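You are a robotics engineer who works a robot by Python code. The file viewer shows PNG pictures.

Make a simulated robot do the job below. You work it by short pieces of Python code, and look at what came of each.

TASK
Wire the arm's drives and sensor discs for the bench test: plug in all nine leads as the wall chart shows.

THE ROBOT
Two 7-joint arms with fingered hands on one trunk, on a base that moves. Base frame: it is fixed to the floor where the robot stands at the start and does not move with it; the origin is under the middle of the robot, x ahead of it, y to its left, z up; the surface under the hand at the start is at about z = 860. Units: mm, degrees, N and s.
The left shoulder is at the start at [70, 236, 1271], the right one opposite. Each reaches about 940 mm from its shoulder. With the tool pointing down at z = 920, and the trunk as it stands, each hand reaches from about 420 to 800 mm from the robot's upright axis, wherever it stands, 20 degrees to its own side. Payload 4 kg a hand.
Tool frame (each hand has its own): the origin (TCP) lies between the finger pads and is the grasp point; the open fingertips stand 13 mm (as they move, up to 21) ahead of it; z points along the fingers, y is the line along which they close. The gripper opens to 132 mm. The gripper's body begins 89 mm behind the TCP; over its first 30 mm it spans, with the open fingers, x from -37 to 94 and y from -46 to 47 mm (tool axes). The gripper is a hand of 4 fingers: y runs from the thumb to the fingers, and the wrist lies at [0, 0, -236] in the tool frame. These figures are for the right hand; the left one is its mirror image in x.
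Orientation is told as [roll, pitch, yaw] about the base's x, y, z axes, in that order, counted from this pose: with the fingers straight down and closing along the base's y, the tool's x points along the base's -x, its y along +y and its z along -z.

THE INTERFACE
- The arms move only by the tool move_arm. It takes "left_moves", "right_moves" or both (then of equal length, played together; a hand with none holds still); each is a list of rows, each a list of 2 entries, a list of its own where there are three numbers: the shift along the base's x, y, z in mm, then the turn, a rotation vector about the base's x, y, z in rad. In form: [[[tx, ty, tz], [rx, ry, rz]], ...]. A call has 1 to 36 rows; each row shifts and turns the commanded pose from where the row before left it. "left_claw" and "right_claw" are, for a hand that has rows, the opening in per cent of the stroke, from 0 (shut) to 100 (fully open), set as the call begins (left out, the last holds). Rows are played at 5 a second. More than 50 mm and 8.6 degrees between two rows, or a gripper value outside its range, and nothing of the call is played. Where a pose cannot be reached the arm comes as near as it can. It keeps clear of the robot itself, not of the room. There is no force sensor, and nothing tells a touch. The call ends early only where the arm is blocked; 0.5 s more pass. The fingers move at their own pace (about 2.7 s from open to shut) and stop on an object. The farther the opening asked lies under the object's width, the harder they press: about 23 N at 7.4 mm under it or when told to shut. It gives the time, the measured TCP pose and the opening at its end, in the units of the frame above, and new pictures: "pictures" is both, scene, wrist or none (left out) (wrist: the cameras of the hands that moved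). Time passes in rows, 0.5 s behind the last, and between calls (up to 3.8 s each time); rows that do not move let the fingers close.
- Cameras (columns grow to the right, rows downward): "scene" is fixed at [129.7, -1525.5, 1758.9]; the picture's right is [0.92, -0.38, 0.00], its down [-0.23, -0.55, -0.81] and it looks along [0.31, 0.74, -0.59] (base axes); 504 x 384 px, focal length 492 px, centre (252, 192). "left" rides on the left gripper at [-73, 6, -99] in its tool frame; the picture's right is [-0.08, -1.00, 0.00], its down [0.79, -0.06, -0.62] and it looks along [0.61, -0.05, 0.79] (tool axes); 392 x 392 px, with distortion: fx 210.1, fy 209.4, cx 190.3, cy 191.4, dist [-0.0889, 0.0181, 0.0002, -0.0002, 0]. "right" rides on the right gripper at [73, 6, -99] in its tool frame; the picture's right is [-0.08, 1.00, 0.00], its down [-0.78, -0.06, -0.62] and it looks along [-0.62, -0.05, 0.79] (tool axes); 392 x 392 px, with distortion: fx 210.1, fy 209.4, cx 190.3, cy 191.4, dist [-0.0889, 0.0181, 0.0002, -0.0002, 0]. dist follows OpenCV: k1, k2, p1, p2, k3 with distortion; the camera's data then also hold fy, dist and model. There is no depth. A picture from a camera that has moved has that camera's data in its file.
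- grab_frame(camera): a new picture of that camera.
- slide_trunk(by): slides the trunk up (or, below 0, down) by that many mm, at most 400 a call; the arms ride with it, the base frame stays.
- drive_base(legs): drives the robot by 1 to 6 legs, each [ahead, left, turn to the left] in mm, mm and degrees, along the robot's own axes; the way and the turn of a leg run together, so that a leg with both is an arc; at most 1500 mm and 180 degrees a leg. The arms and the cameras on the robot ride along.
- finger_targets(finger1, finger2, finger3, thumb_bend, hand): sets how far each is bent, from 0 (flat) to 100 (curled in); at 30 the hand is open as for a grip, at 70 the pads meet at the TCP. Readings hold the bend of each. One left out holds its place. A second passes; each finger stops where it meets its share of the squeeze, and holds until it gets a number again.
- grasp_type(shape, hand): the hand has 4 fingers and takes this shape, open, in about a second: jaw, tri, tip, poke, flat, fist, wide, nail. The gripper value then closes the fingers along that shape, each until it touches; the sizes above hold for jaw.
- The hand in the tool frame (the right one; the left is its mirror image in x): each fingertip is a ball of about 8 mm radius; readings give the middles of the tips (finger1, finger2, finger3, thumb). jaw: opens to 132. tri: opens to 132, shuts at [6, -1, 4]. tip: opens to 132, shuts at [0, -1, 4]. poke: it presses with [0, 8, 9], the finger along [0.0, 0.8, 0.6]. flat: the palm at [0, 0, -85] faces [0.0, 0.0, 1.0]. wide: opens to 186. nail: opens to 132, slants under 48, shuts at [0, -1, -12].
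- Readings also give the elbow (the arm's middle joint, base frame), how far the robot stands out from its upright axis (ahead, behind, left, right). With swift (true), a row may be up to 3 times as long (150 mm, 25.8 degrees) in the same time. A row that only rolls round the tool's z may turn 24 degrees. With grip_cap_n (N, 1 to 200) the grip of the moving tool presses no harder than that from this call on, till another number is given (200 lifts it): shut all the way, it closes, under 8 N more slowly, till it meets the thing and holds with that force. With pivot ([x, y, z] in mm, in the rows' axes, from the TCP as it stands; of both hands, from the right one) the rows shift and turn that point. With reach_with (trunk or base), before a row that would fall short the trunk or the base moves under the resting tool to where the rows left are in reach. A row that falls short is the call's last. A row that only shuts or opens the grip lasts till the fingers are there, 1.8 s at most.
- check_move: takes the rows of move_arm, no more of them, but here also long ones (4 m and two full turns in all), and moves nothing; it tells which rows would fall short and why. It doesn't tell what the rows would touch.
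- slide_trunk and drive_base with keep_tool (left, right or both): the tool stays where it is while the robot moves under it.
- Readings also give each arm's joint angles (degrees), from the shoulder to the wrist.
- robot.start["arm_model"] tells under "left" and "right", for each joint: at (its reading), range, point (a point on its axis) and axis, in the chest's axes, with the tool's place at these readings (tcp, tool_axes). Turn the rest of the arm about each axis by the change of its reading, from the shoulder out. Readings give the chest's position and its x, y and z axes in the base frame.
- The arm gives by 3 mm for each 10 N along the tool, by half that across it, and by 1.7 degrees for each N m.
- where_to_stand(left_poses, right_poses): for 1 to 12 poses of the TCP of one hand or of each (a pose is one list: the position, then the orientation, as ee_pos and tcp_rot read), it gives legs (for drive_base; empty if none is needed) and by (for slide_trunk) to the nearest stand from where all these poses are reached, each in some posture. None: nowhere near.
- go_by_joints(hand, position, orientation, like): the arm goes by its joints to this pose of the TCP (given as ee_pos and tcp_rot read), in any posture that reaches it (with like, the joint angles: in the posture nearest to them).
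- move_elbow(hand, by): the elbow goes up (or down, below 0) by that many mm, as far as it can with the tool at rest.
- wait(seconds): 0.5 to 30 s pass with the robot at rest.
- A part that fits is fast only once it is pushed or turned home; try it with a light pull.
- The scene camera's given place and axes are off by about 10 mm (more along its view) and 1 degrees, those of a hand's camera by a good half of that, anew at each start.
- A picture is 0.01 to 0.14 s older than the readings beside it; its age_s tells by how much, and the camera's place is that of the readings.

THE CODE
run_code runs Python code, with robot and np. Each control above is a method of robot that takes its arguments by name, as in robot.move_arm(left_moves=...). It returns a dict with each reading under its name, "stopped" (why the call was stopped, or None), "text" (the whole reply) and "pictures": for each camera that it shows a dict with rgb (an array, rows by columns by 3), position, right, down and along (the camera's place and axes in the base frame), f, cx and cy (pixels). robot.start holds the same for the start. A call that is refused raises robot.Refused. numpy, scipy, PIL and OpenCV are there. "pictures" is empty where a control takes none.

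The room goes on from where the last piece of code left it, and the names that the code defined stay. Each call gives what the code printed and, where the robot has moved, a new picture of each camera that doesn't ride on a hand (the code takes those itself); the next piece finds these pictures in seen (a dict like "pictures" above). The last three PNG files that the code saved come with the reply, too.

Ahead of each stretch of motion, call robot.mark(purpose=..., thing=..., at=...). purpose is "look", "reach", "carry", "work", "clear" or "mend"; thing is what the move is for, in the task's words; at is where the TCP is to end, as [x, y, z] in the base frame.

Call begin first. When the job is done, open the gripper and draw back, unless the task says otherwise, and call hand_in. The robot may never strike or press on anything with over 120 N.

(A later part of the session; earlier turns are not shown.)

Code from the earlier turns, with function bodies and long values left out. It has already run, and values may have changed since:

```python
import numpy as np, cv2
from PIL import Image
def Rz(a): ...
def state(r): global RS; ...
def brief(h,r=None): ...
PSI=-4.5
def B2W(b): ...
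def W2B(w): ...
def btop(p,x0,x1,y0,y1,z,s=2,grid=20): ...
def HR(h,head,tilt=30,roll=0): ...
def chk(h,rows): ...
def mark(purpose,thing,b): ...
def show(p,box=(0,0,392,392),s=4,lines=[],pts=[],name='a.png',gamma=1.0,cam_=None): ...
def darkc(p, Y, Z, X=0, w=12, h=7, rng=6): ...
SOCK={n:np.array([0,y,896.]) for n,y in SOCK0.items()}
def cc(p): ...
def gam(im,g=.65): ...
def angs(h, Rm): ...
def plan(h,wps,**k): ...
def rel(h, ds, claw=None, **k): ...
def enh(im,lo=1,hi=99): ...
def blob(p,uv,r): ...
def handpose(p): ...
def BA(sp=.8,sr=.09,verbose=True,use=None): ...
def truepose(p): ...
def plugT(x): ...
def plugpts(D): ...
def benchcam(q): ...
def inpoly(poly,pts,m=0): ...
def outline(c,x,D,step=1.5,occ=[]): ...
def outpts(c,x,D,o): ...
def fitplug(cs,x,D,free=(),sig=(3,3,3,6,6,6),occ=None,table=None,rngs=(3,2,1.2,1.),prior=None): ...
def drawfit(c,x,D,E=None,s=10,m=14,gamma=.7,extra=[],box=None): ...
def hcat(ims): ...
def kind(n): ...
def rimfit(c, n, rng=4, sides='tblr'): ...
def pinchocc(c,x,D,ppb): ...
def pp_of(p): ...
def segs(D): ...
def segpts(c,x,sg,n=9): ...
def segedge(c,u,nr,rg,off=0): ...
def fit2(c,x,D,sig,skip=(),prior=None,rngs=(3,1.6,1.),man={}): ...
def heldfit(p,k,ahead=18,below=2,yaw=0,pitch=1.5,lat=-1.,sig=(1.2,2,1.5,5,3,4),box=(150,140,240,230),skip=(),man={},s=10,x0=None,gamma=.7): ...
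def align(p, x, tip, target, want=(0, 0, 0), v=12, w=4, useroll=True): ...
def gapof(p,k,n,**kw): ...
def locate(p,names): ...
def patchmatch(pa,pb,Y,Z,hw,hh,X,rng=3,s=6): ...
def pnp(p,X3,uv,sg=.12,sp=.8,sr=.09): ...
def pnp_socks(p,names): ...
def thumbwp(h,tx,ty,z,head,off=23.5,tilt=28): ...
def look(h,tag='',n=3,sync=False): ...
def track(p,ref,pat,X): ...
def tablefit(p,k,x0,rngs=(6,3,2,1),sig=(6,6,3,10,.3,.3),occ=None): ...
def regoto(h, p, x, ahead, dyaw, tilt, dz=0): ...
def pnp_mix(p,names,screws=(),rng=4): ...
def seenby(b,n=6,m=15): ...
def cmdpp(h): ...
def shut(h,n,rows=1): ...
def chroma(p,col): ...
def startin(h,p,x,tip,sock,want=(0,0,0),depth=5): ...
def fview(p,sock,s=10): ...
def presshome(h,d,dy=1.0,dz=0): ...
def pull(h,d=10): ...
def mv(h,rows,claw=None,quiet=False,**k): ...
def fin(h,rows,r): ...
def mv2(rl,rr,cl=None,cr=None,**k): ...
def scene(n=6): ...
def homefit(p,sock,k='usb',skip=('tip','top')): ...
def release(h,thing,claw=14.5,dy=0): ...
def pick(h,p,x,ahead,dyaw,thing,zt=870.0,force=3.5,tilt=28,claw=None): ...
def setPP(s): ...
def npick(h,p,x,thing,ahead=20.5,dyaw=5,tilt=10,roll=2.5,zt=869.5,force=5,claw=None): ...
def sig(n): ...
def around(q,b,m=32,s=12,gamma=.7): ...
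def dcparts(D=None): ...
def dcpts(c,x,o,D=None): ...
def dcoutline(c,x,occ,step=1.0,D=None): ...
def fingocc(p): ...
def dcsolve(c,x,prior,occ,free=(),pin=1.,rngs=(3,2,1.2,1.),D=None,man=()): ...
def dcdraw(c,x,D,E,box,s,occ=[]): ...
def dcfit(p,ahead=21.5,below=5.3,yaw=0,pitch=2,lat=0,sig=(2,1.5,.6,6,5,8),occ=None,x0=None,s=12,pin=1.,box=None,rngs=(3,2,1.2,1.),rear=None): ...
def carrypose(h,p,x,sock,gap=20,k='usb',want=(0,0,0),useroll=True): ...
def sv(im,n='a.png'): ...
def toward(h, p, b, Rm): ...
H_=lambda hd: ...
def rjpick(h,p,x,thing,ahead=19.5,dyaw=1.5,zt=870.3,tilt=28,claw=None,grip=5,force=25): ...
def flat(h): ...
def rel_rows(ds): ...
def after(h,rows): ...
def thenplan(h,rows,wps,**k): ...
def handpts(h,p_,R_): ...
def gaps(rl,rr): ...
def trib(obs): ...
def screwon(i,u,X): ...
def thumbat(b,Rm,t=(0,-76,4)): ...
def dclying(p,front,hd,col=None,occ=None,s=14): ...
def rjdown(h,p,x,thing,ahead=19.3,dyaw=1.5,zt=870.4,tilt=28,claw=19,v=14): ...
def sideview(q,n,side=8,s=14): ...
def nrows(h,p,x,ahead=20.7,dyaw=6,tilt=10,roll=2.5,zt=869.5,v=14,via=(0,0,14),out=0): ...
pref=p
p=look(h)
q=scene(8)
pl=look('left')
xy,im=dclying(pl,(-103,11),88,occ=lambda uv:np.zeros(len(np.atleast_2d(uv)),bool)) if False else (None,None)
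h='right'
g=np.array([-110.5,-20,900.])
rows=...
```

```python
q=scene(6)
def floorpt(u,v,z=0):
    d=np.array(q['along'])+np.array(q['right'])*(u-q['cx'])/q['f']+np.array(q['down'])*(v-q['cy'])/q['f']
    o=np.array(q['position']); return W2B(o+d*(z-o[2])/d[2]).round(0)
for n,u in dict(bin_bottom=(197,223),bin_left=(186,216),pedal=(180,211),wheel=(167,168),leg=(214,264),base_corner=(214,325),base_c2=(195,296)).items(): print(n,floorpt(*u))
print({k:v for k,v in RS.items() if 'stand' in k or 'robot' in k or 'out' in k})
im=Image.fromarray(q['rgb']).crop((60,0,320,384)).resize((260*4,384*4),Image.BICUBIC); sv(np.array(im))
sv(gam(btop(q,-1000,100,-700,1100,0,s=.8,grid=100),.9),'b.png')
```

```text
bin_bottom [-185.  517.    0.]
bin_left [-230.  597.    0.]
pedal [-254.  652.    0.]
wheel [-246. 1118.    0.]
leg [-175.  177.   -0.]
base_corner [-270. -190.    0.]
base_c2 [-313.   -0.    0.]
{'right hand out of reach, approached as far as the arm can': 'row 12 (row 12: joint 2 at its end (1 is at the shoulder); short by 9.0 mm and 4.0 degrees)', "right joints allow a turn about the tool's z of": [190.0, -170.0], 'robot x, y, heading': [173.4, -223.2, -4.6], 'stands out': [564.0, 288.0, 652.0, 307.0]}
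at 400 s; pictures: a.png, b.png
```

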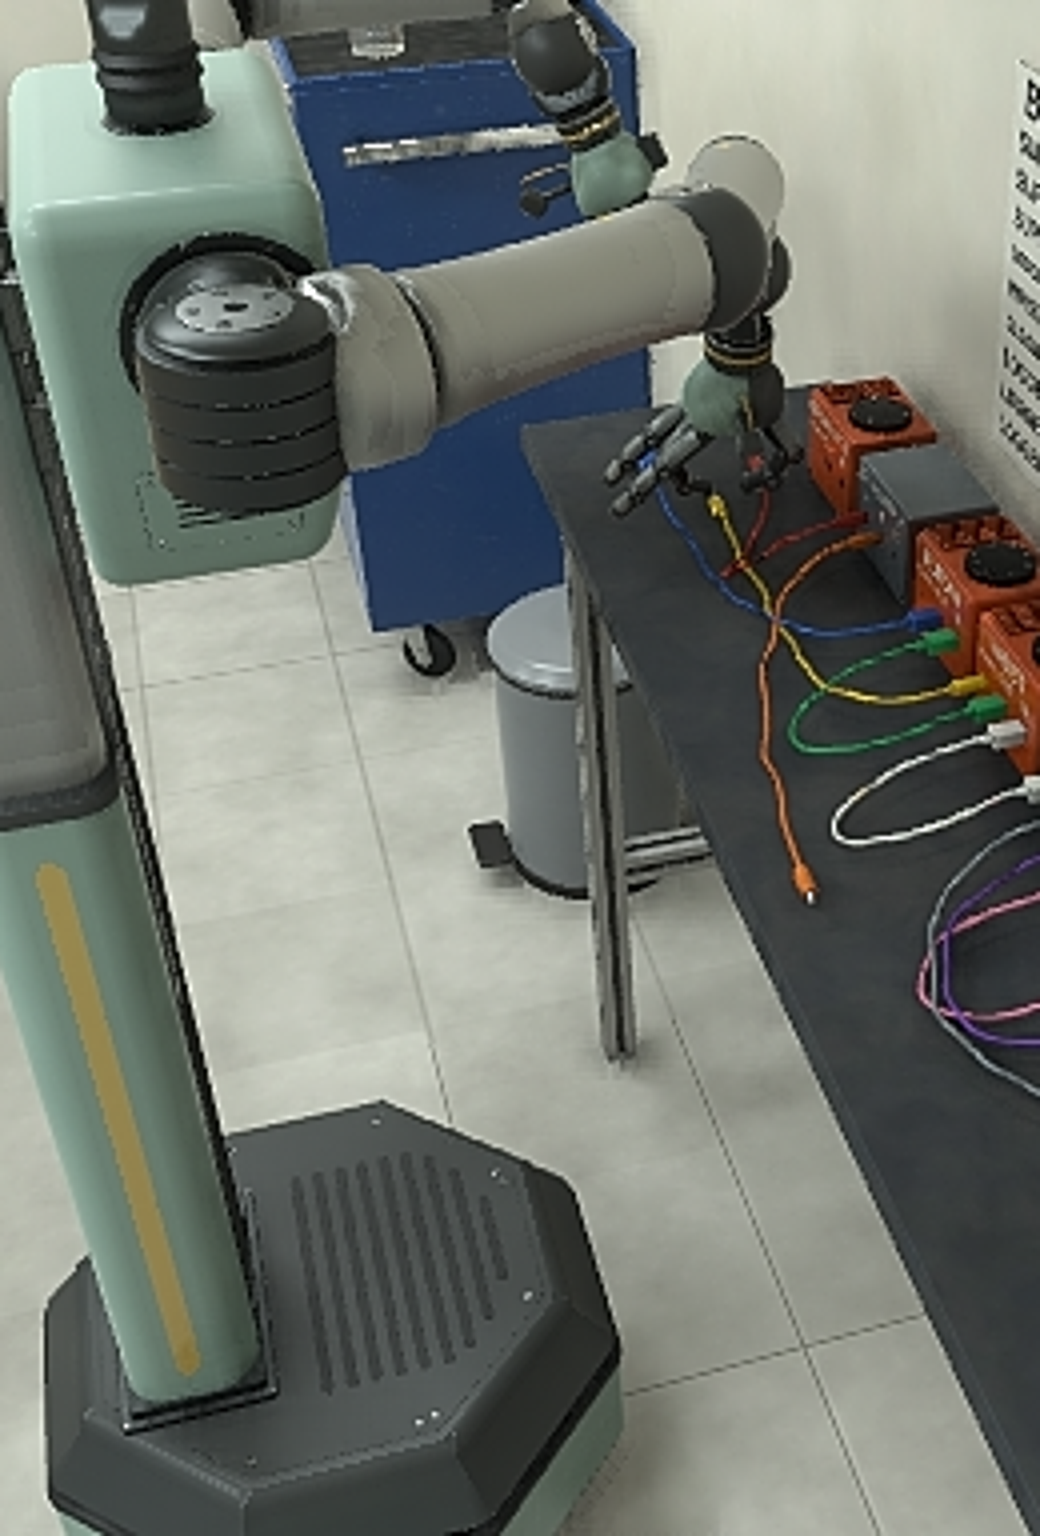

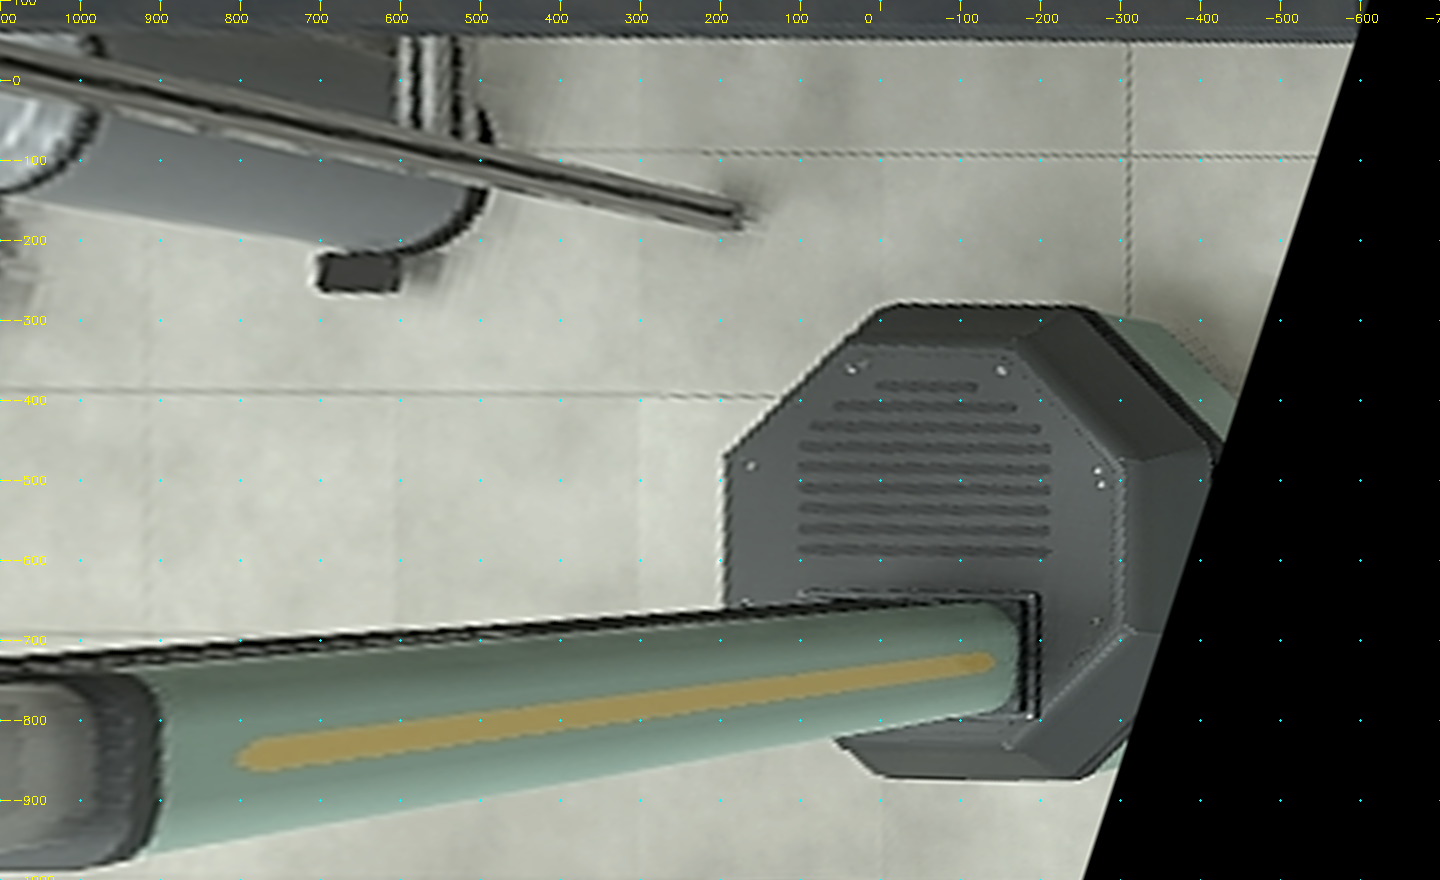

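```python
def drive_to(Y,X=-600,head=PSI,keep=None):
    x,y,hd=RS['robot x, y, heading']; w=B2W([X,Y,0])
    dv=Rz(-(hd+head)/2)@np.array([w[0]-x,w[1]-y,0])
    k={} if keep is None else dict(keep_tool=keep)
    r=state(robot.drive_base(legs=[[float(dv[0]),float(dv[1]),float(head-hd)]],**k))
    print('aim',w.round(0),'got',r['robot x, y, heading'],r['stopped'],r['clock']); return r
def ok(h,rows):
    t=chk(h,rows)
    if 'every row is in reach' not in t: raise RuntimeError('out of reach')
mark('reach','yellow lead free plug',[-110.5,-34,905])
r=drive_to(-110,keep='right')
setPP('tip'); pl=look('left',sync=True); setPP('nail')
p=look(h,sync=True); brief(h)
x,im=dclying(p,(-109.3,12),87.5)
sv(hcat([im,show(p,(0,0,392,392),3,name=None,gamma=.7)]))
```

```text
aim [188. -63.   0.] got [188.0, -60.7, -4.7] None 403.9
  pic 183 pp [-102.77  349.77 1009.6 ] ang [-25.11  23.7   -0.14]
  pic 184 pp [-109.9   -36.43  907.53] ang [86.9   9.99  2.73]
right None t 403.9 [681.2, -25.6, 896.5] [2.8, -10.0, 81.9] w 23.8 [1.0, 69.0, 1.0, 52.0] [[22.8, 102.3, -11.5], [0.1, 20.3, -10.6], [-23.3, 102.8, -12.4], [-0.4, -21.0, -12.5]] [87.8, 7.5, -99.0, 88.3, -70.8, 1.7, -5.9]
 lying [-109.78   10.38  866.45   86.78    0.01   -9.89] [0.12 0.26 0.05 0.45 0.29 3.75]
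at 404 s; pictures: scene, a.png
```

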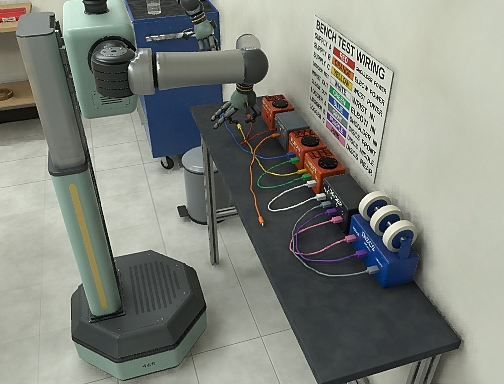

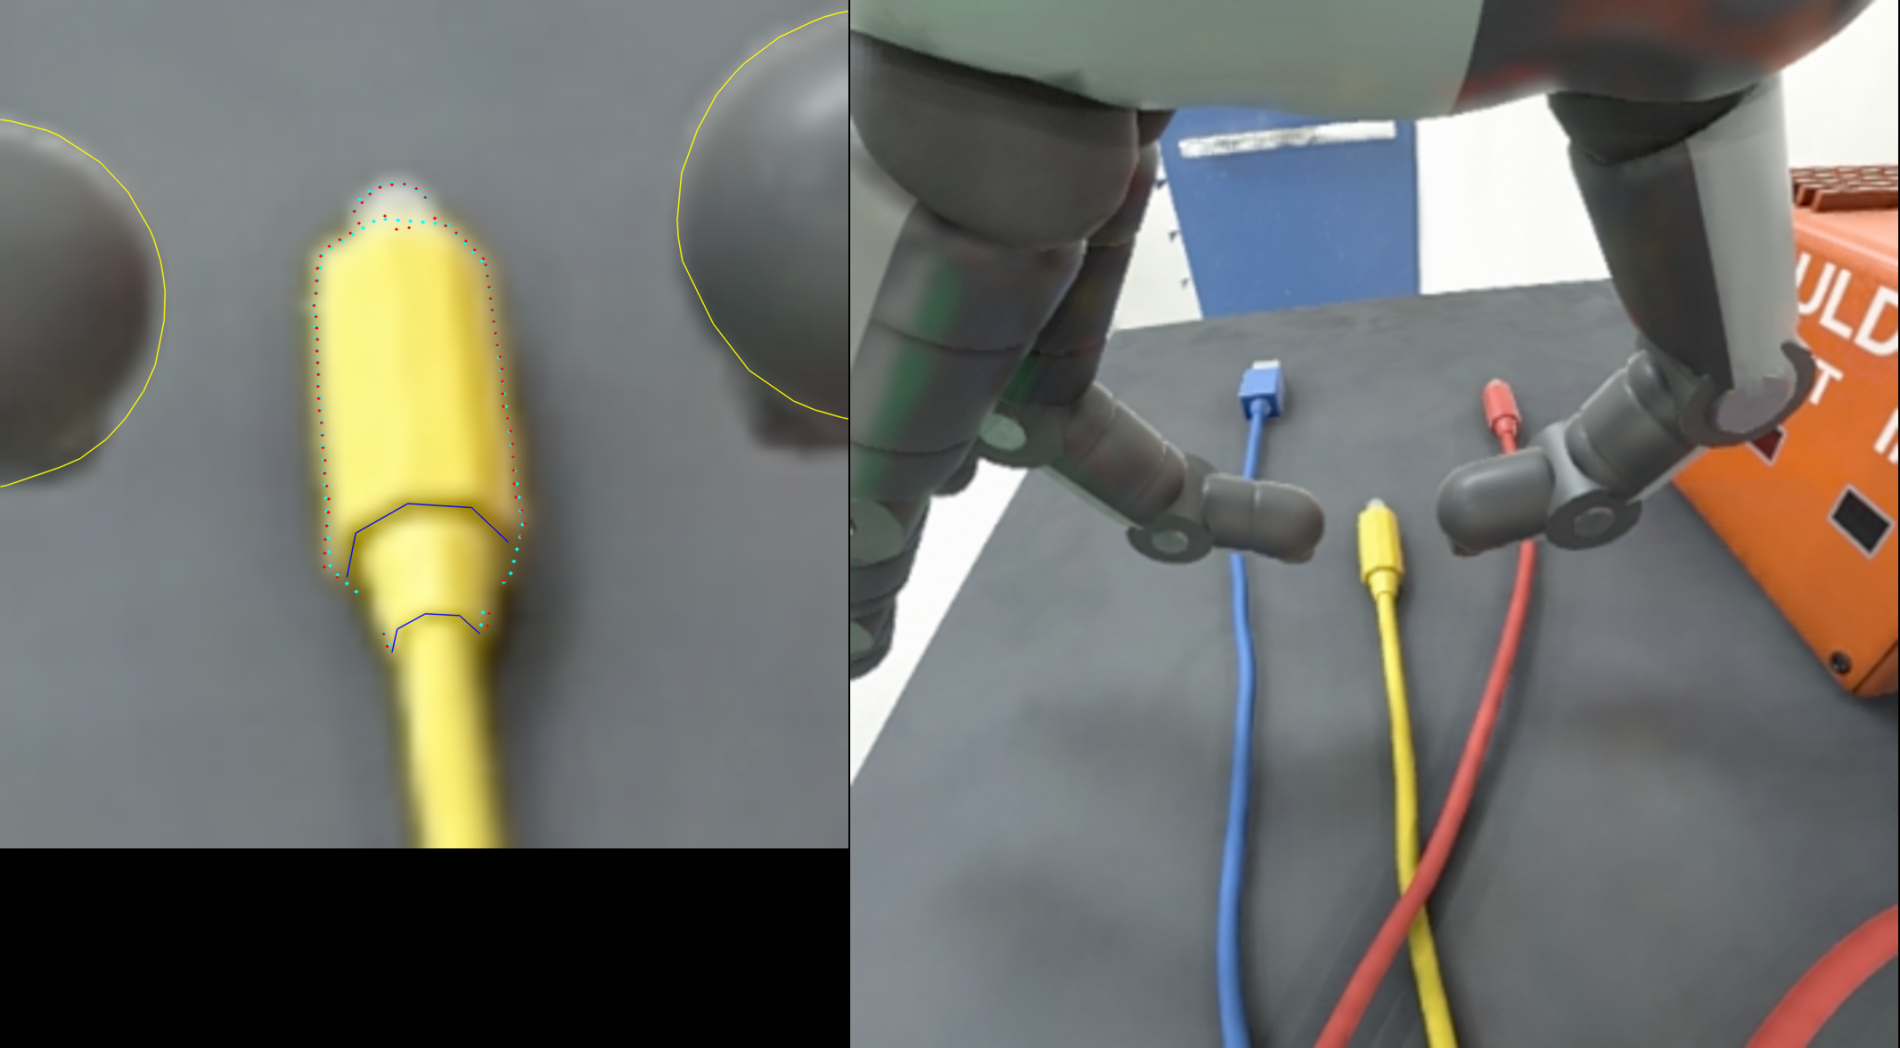

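```python
xy=x.copy()
rows,g=nrows(h,p,xy,ahead=20.5,dyaw=6,zt=869.6); ok(h,rows)
mark('reach','yellow lead free plug',g)
mv(h,rows)
p=look(h)
x,im=dclying(p,xy[:2],xy[3])
t,Rm=plugT(x); print((Rm.T@(t-pp_of(p))).round(2))
sv(hcat([im,show(p,(0,0,392,392),3,name=None,gamma=.7)]))
```

```text
5 every row is in reach
right fingertips at the last pose, as now bent (base frame): [[580.0, -20.0, 870.0], [663.0, 0.0, 870.0], [581.0, 25.0, 878.0], [704.0, -1.0, 870.0]]
right t 405.1 w 23.8 [1.0, 69.0, 1.0, 52.0] cmd [-110.3  -10.1  869.6] read [-111.3   -9.1  870.3] q [85.0, 2.0, -102.0, 81.0, -68.0, 2.0, -13.0]
  pic 185 pp [-111.11   -9.02  869.28] ang [92.61  9.9   2.37]
 lying [-110.55   10.01  866.45   87.1    -0.05  -12.08] [0.08 0.19 0.05 0.29 0.29 1.69]
[19.03  0.98 -2.67]
at 405 s; pictures: scene, a.png
```

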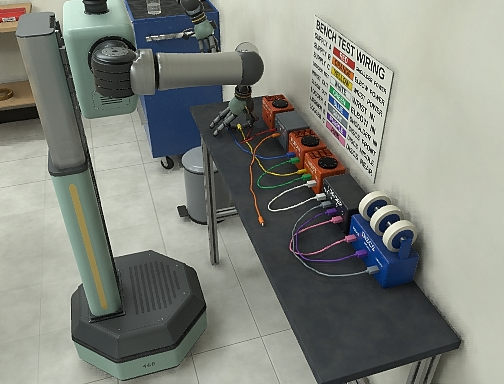

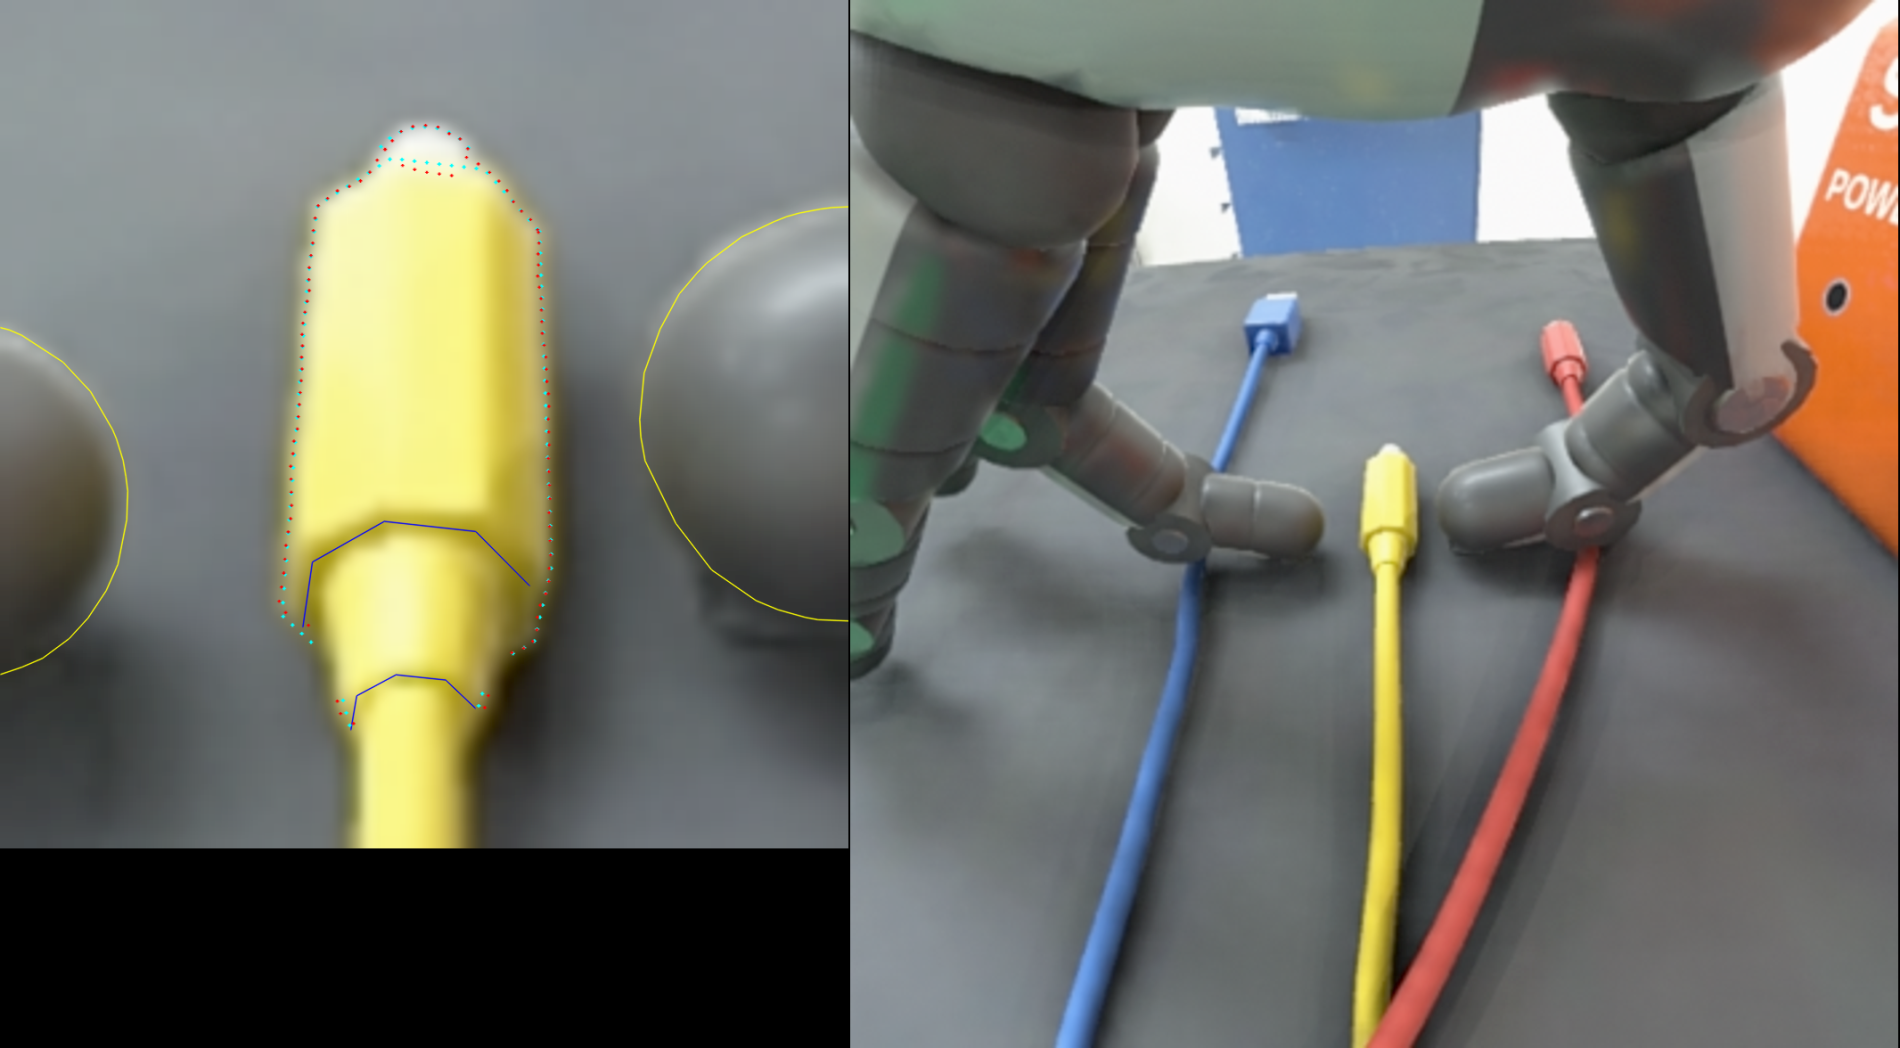

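```python
rel(h,[(0,-.6,0),(0,0,0),(0,0,0),(0,0,0)],0,grip_cap_n=5)
print(RS['right_bend'],RS['right_grip_width'])
p=look(h); sv(show(p,(100,130,290,290),7,name=None,gamma=.7))
```

```text
right t 407.0 w 6.1 [7.0, 74.0, 17.0, 89.0] cmd [-110.3  -10.7  869.6] read [-112.6   -9.9  870.4] q [85.0, 2.0, -102.0, 80.0, -68.0, 2.0, -14.0]
[7.0, 74.0, 17.0, 89.0] 6.1
  pic 186 pp [-113.05  -10.2   870.05] ang [92.64  9.82  2.93]
at 407 s; pictures: scene, a.png
```

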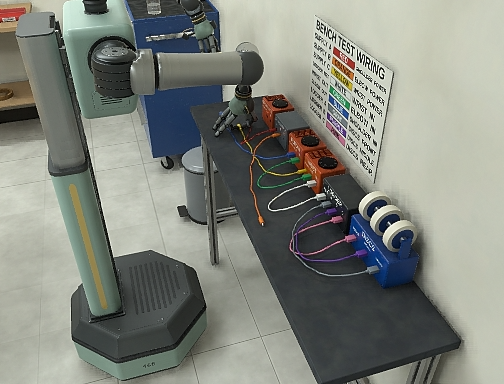

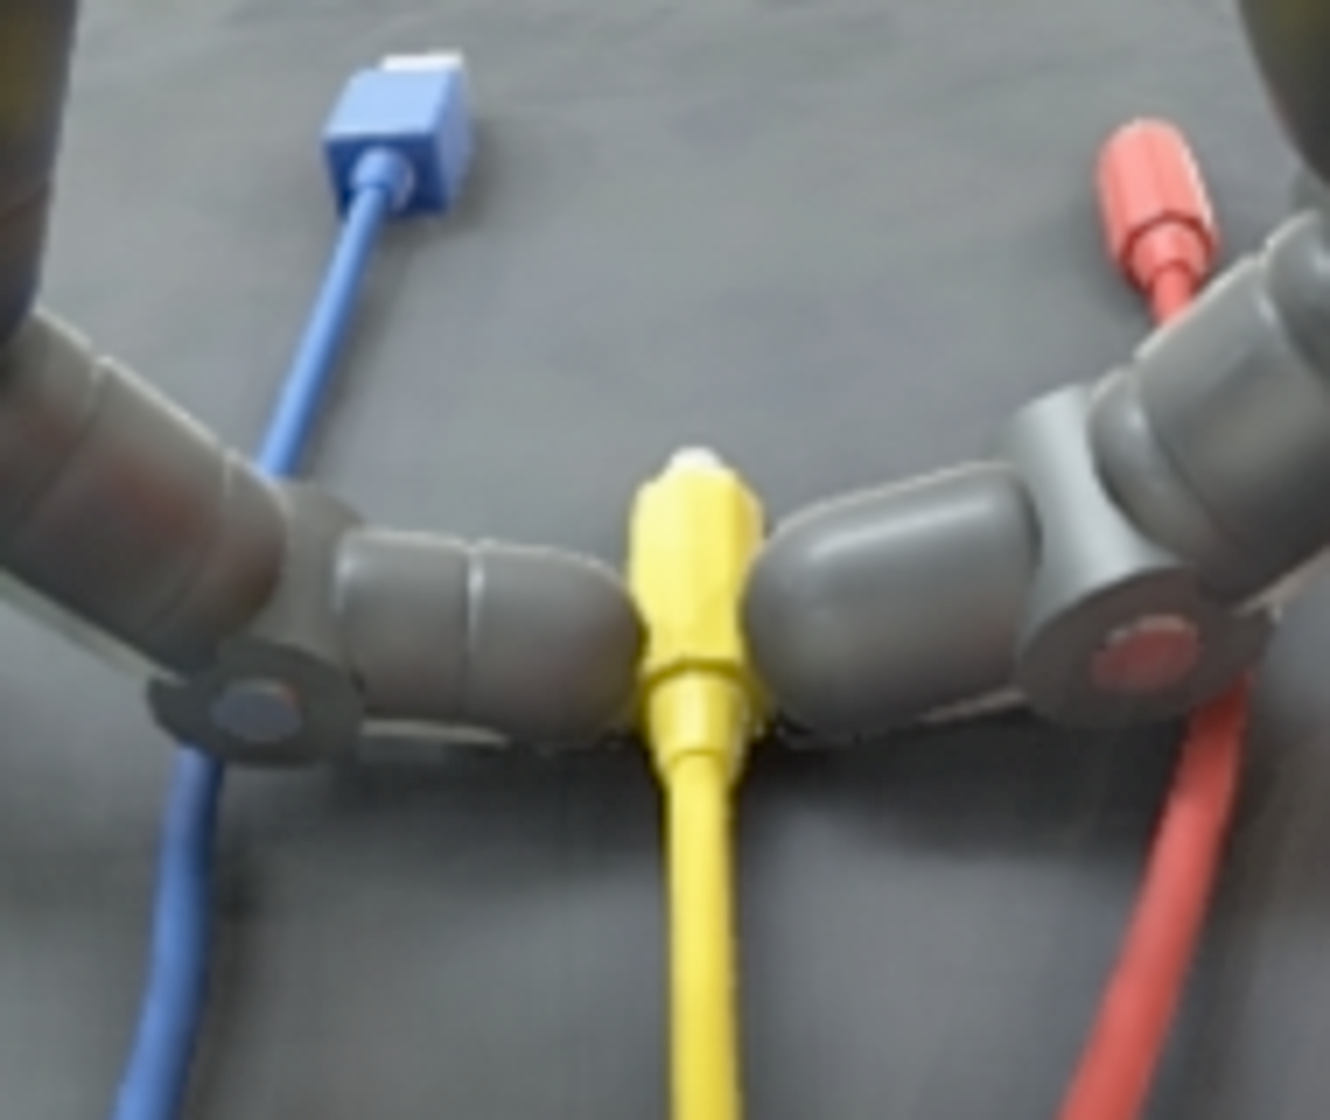

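```python
mark('carry','yellow lead plug to SUPPLY C',SOCK['SUP_C']+[-50,-3,4])
rel(h,[(0,0,4),(0,0,4.5)])
shut(h,20); flat(h)
p=look(h)
x,tip,im=dcfit(p,ahead=20.5,below=4.3,yaw=-3,pitch=2.5,lat=.7)
sv(hcat([im,show(p,(0,0,392,392),3,name=None,gamma=.7)]))
```

```text
right t 407.9 w 6.1 [12.0, 74.0, 22.0, 89.0] cmd [-110.3  -10.7  878.1] read [-110.9   -9.7  878.1] q [86.0, 2.0, -102.0, 81.0, -68.0, 2.0, -13.0]
right t 408.6 w 4.4 [16.0, 74.0, 22.0, 89.0] cmd [-110.3  -10.7  878.1] read [-111.1   -9.5  878. ] q [86.0, 2.0, -102.0, 81.0, -68.0, 2.0, -13.0]
[0.0, 74.0, 0.0, 89.0]
  pic 187 pp [-110.62   -9.37  877.25] ang [92.6   9.97  2.39]
 plug [-110.58   11.47  874.23   89.64    3.15] sd [0.09 0.61 0.41 0.32 0.79] | ahead,lat,up [20.64  0.09 -4.16] yaw -3.0 tip [-110.52   20.16  874.71]
at 410 s; pictures: scene, a.png
```

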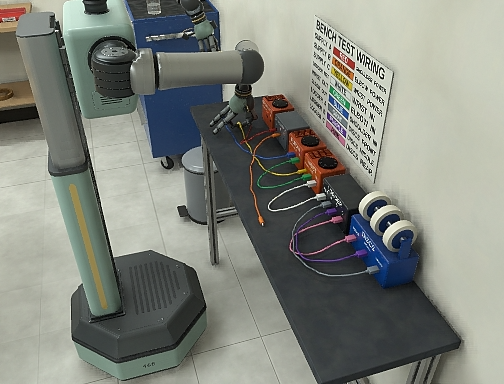

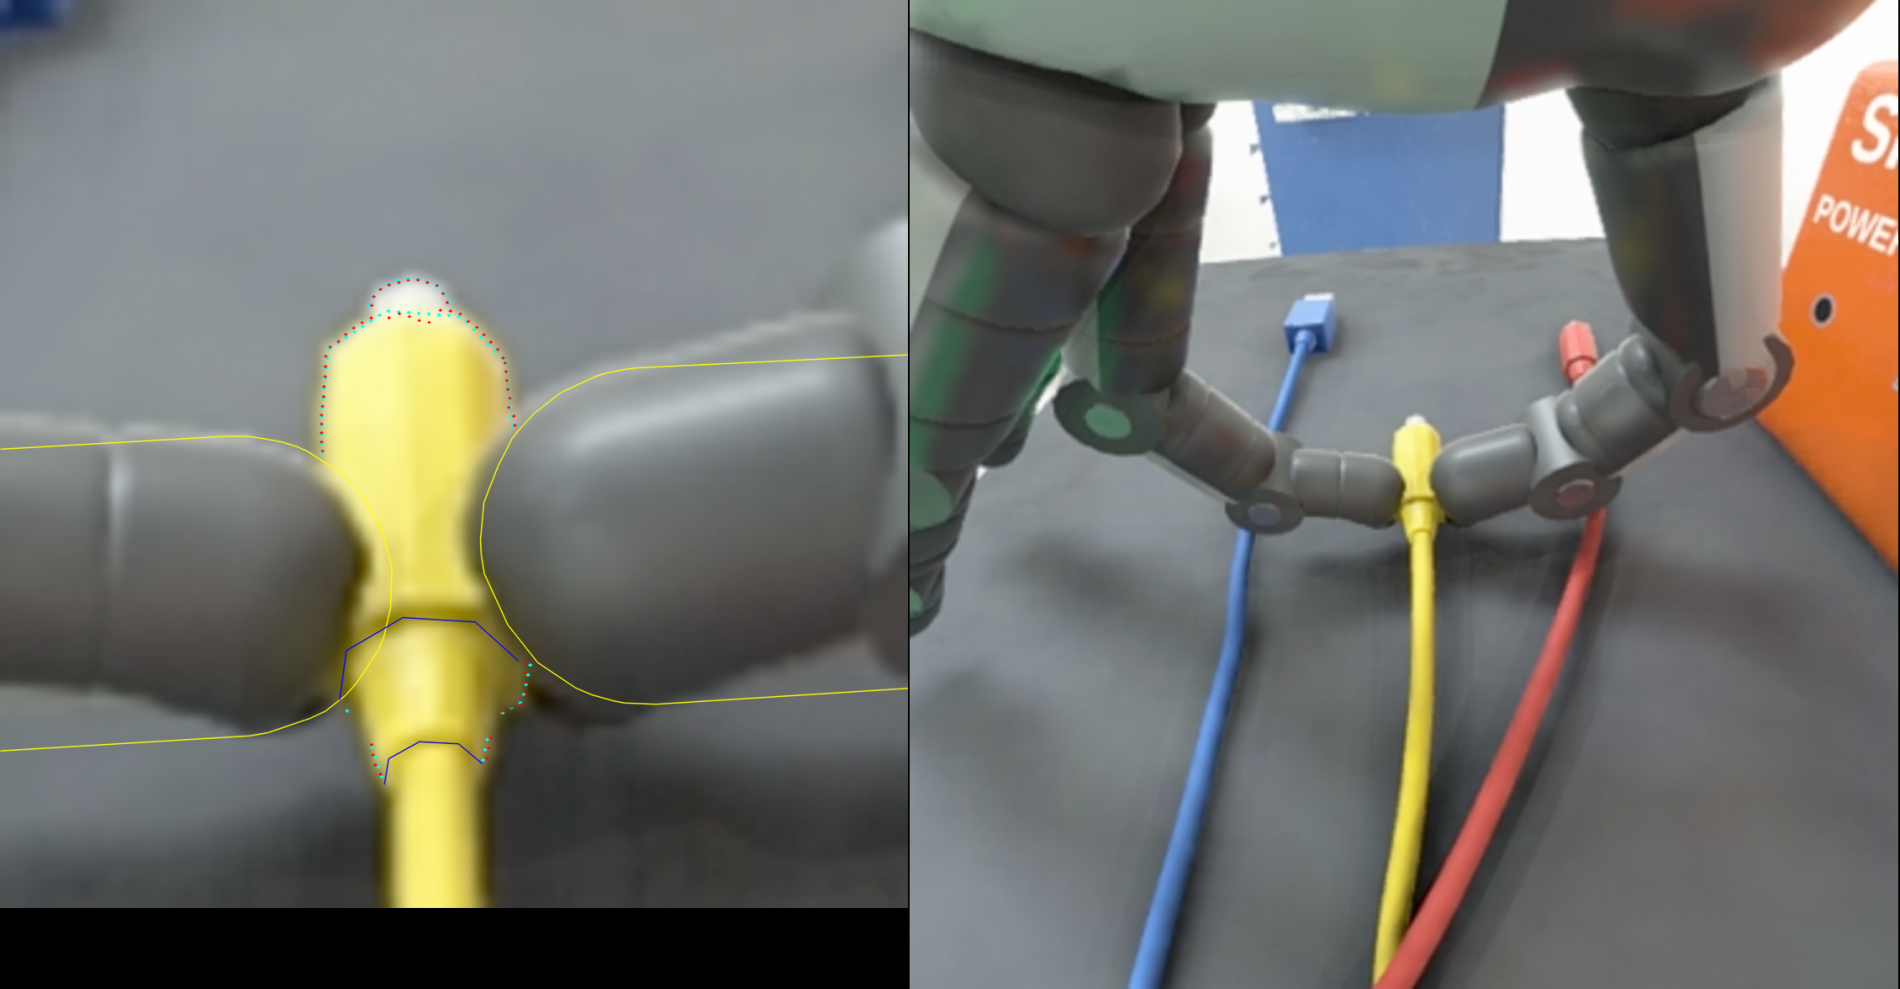

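```python
b,R2=carrypose(h,p,x,'SUP_C',20,'dc',want=(3.2,2,5.6)); print(b.round(1),angs(h,R2).round(1))
b,R2=toward(h,p,b,R2)
wps=[(np.array([-140,-15,925.]),HR(h,90,10,3)),(np.array([-205,-45,955.]),HR(h,75,10,4)),(np.array([-225,-115,955.]),HR(h,48,10,5)),(np.array([-175,-185,945.]),HR(h,22,10,7)),(b+[-30,-2,14],HR(h,9,10,8)),(b,R2)]
rows=plan(h,wps,v=28); ok(h,rows); gaps([],rows)
mark('carry','yellow lead plug to SUPPLY C',b)
mv(h,rows)
p=look(h)
x,tip,im=dcfit(p,ahead=20.7,below=4.3,yaw=-3.2,pitch=2.5,lat=.5)
sv(hcat([im,show(p,(0,0,392,392),3,name=None,gamma=.7)]))
```

```text
[ -52.8 -190.9  903.3] [6.3 9.1 8. ]
18 every row is in reach
right fingertips at the last pose, as now bent (base frame): [[701.0, -84.0, 916.0], [727.0, -176.0, 905.0], [746.0, -82.0, 924.0], [728.0, -199.0, 904.0]]
gaps [218, 216, 214, 220, 231, 246, 265, 283, 290, 296, 301, 307, 314, 319, 321, 326, 334, 340, 341]
right t 413.6 w 104.0 [0.0, 74.0, 0.0, 89.0] cmd [ -52.5 -192.2  904.2] read [ -52.7 -192.2  902.7] q [89.0, 30.0, -102.0, 100.0, -66.0, -8.0, 63.0]
  pic 188 pp [ -53.26 -192.48  902.31] ang [6.53 9.51 8.03]
 plug [ -32.12 -190.58  899.46    3.27    3.54] sd [0.58 0.12 0.39 0.31 0.75] | ahead,lat,up [21.    0.7  -4.16] yaw -3.3 tip [ -23.45 -190.08  899.99]
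at 414 s; pictures: scene, a.png
```

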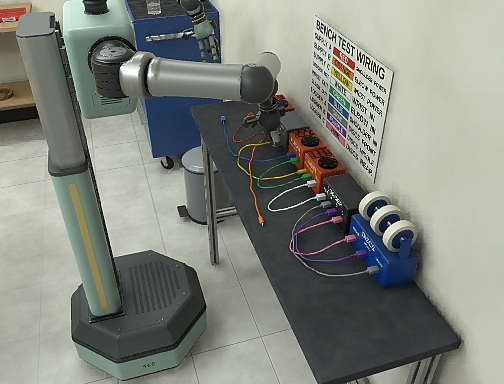

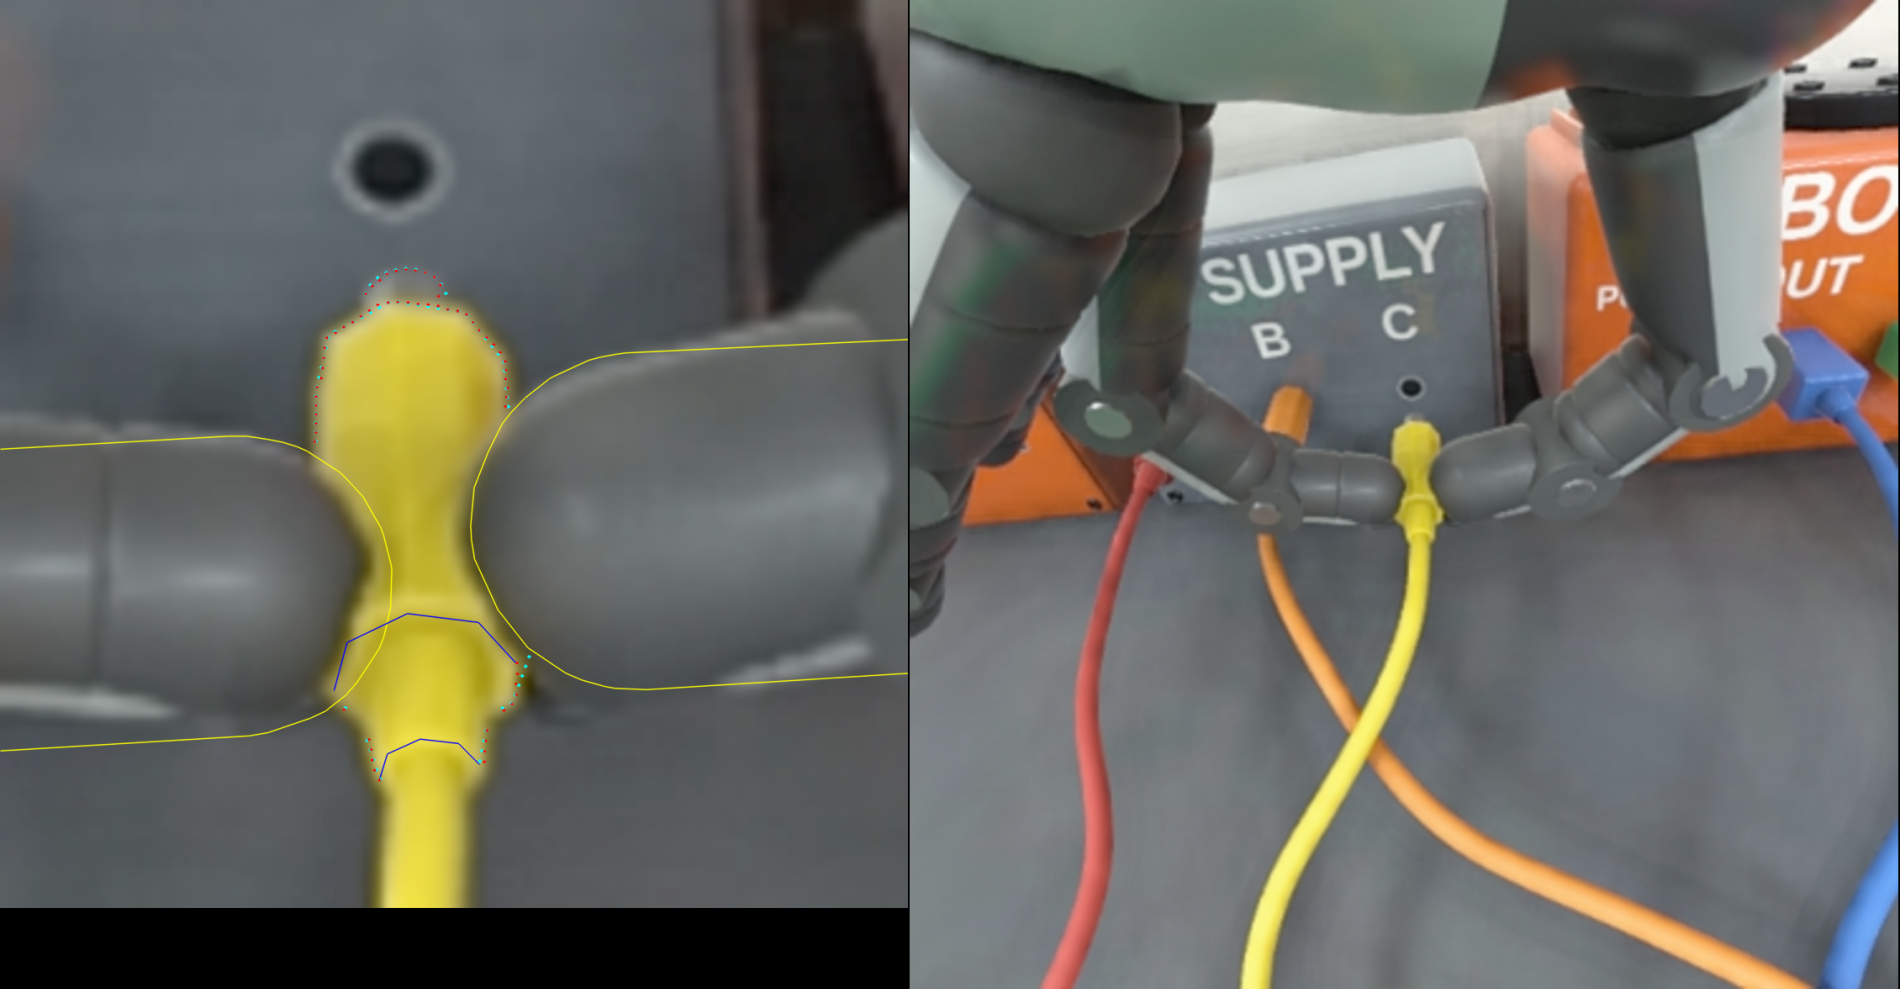

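```python
pat=[(-153,921,7,7),(-189,921,7,7),(-188.8,900.2,6,6),(-150,938,10,7),(-175,938,10,7),(-195,938,9,7)]
track(p,pref,pat,-3.5)
print(darkc(cc(p),SOCK['SUP_C'][1],900.2,SOCK['SUP_C'][0],5,5,3))
x,tip,im=dcfit(p,ahead=21,below=4.4,yaw=-3.3,pitch=2.5,lat=.7,sig=(2,1.5,.25,6,3,8))
sv(hcat([im,fview(p,'SUP_C',12)]))
```

```text
tracked 6 rms 0.06 pp [ -51.47 -192.87  903.72]
(array([192.47523585, 237.62894537]), array([  -3.43767525, -188.81120723,  900.2       ]), np.float32(0.90991545))
 plug [ -30.12 -190.95  900.73    3.22    3.71] sd [0.34 0.1  0.24 0.31 0.59] | ahead,lat,up [21.18  0.72 -4.37] yaw -3.3 tip [ -21.45 -190.46  901.29]
at 414 s; pictures: a.png
```

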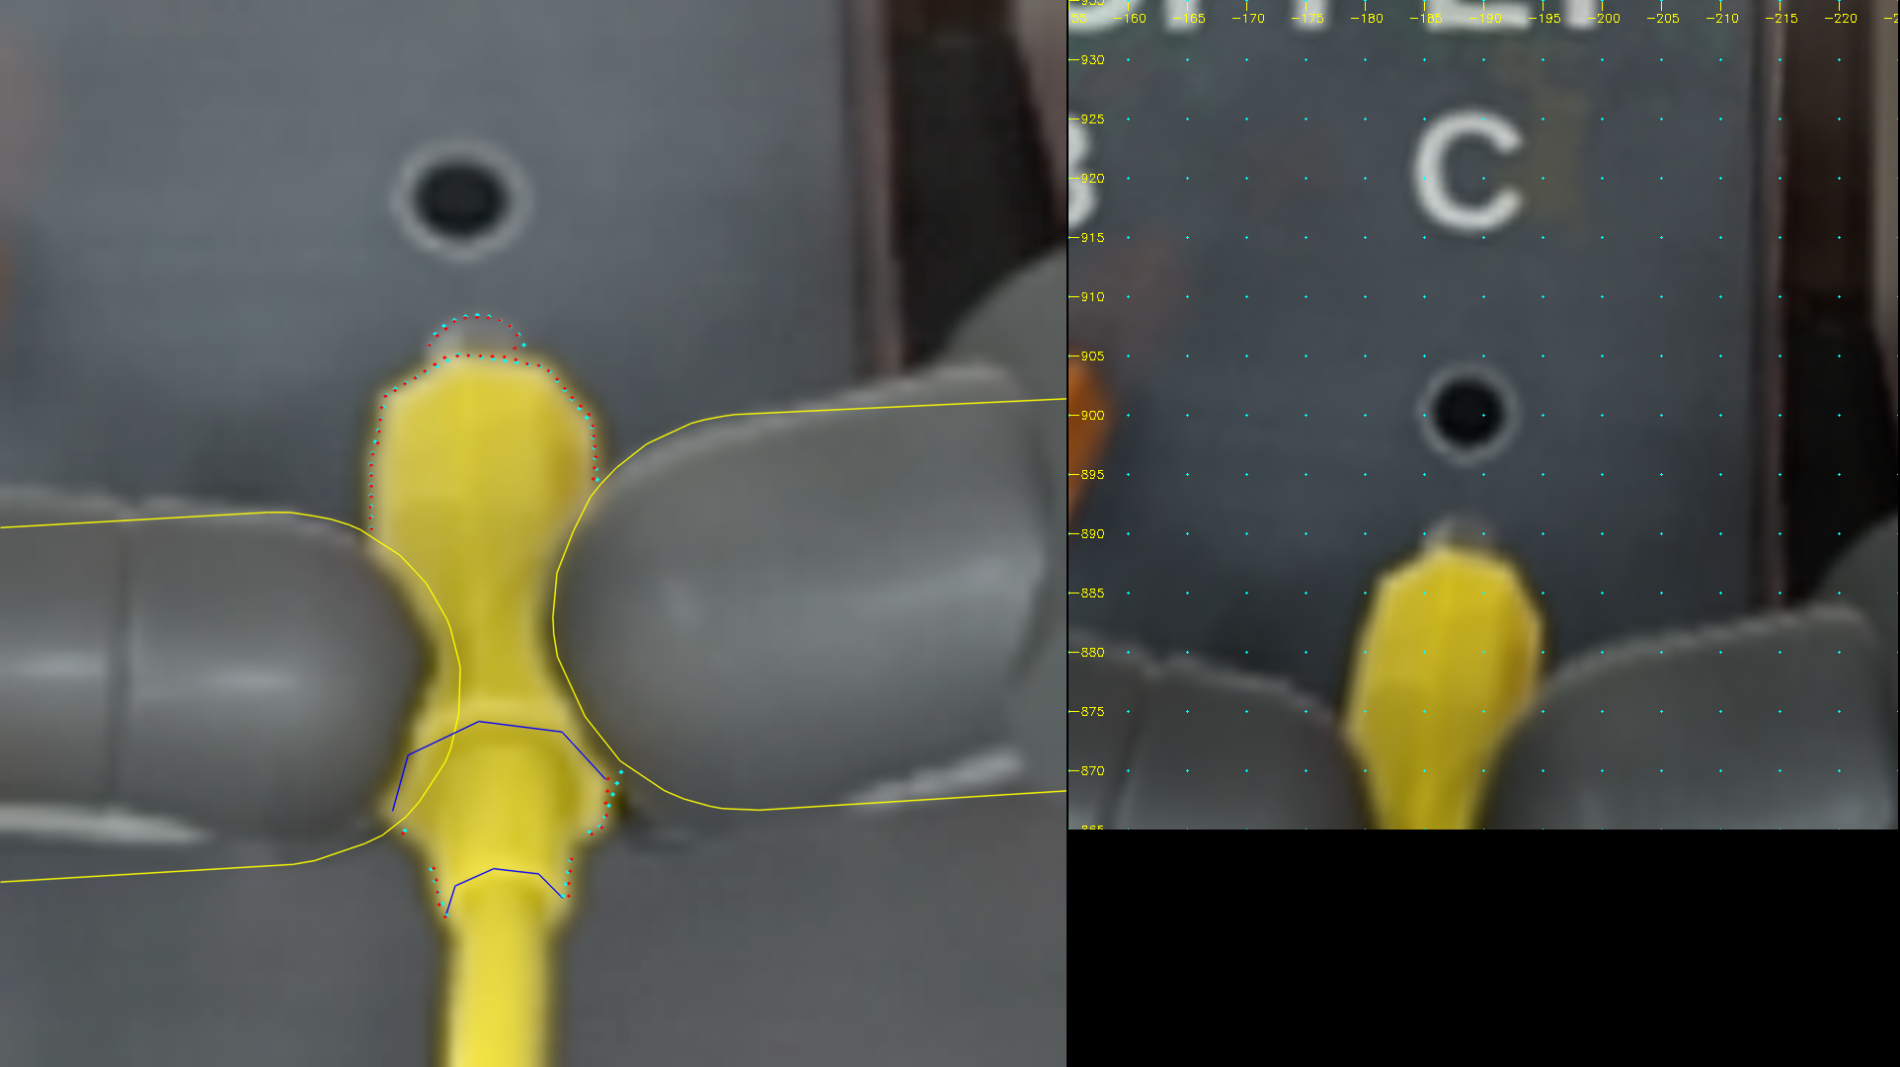

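```python
pref2=p
mark('work','yellow lead plug into SUPPLY C',SOCK['SUP_C']+[-25,-2,3])
startin(h,p,x,tip,'SUP_C',want=(3.2,2.6,0),depth=4)
p=look(h)
pat=[(-153,921,7,7),(-189,921,7,7),(-150,938,10,7),(-175,938,10,7),(-195,938,9,7)]
track(p,pref2,pat,-3.5)
x2,tip2,im=dcfit(p,ahead=21,below=4.4,yaw=-3.3,pitch=3,lat=.7,sig=(2,1.5,.25,6,3,8),pin=0)
sv(hcat([im,fview(p,'SUP_C',12)]))
```

```text
tip shift [14.02  1.65 -1.09] turn [-0.06  1.11 -0.02]
right t 415.5 w 103.9 [0.0, 74.0, 0.0, 89.0] cmd [ -30.5 -190.6  903.6] read [ -33.  -189.9  902.9] q [89.0, 27.0, -102.0, 94.0, -67.0, -4.0, 60.0]
  pic 189 pp [ -32.27 -189.93  902.22] ang [6.29 8.02 8.  ]
  tracked 5 rms 0.02 pp [ -32.04 -190.86  904.04]
 plug [ -11.11 -189.39  900.72    2.23    3.05] sd [0.33 0.11 0.28 0.34 0.76] | ahead,lat,up [20.76  0.66 -4.43] yaw -4.1 tip [  -2.43 -189.05  901.19]
at 415 s; pictures: scene, a.png
```

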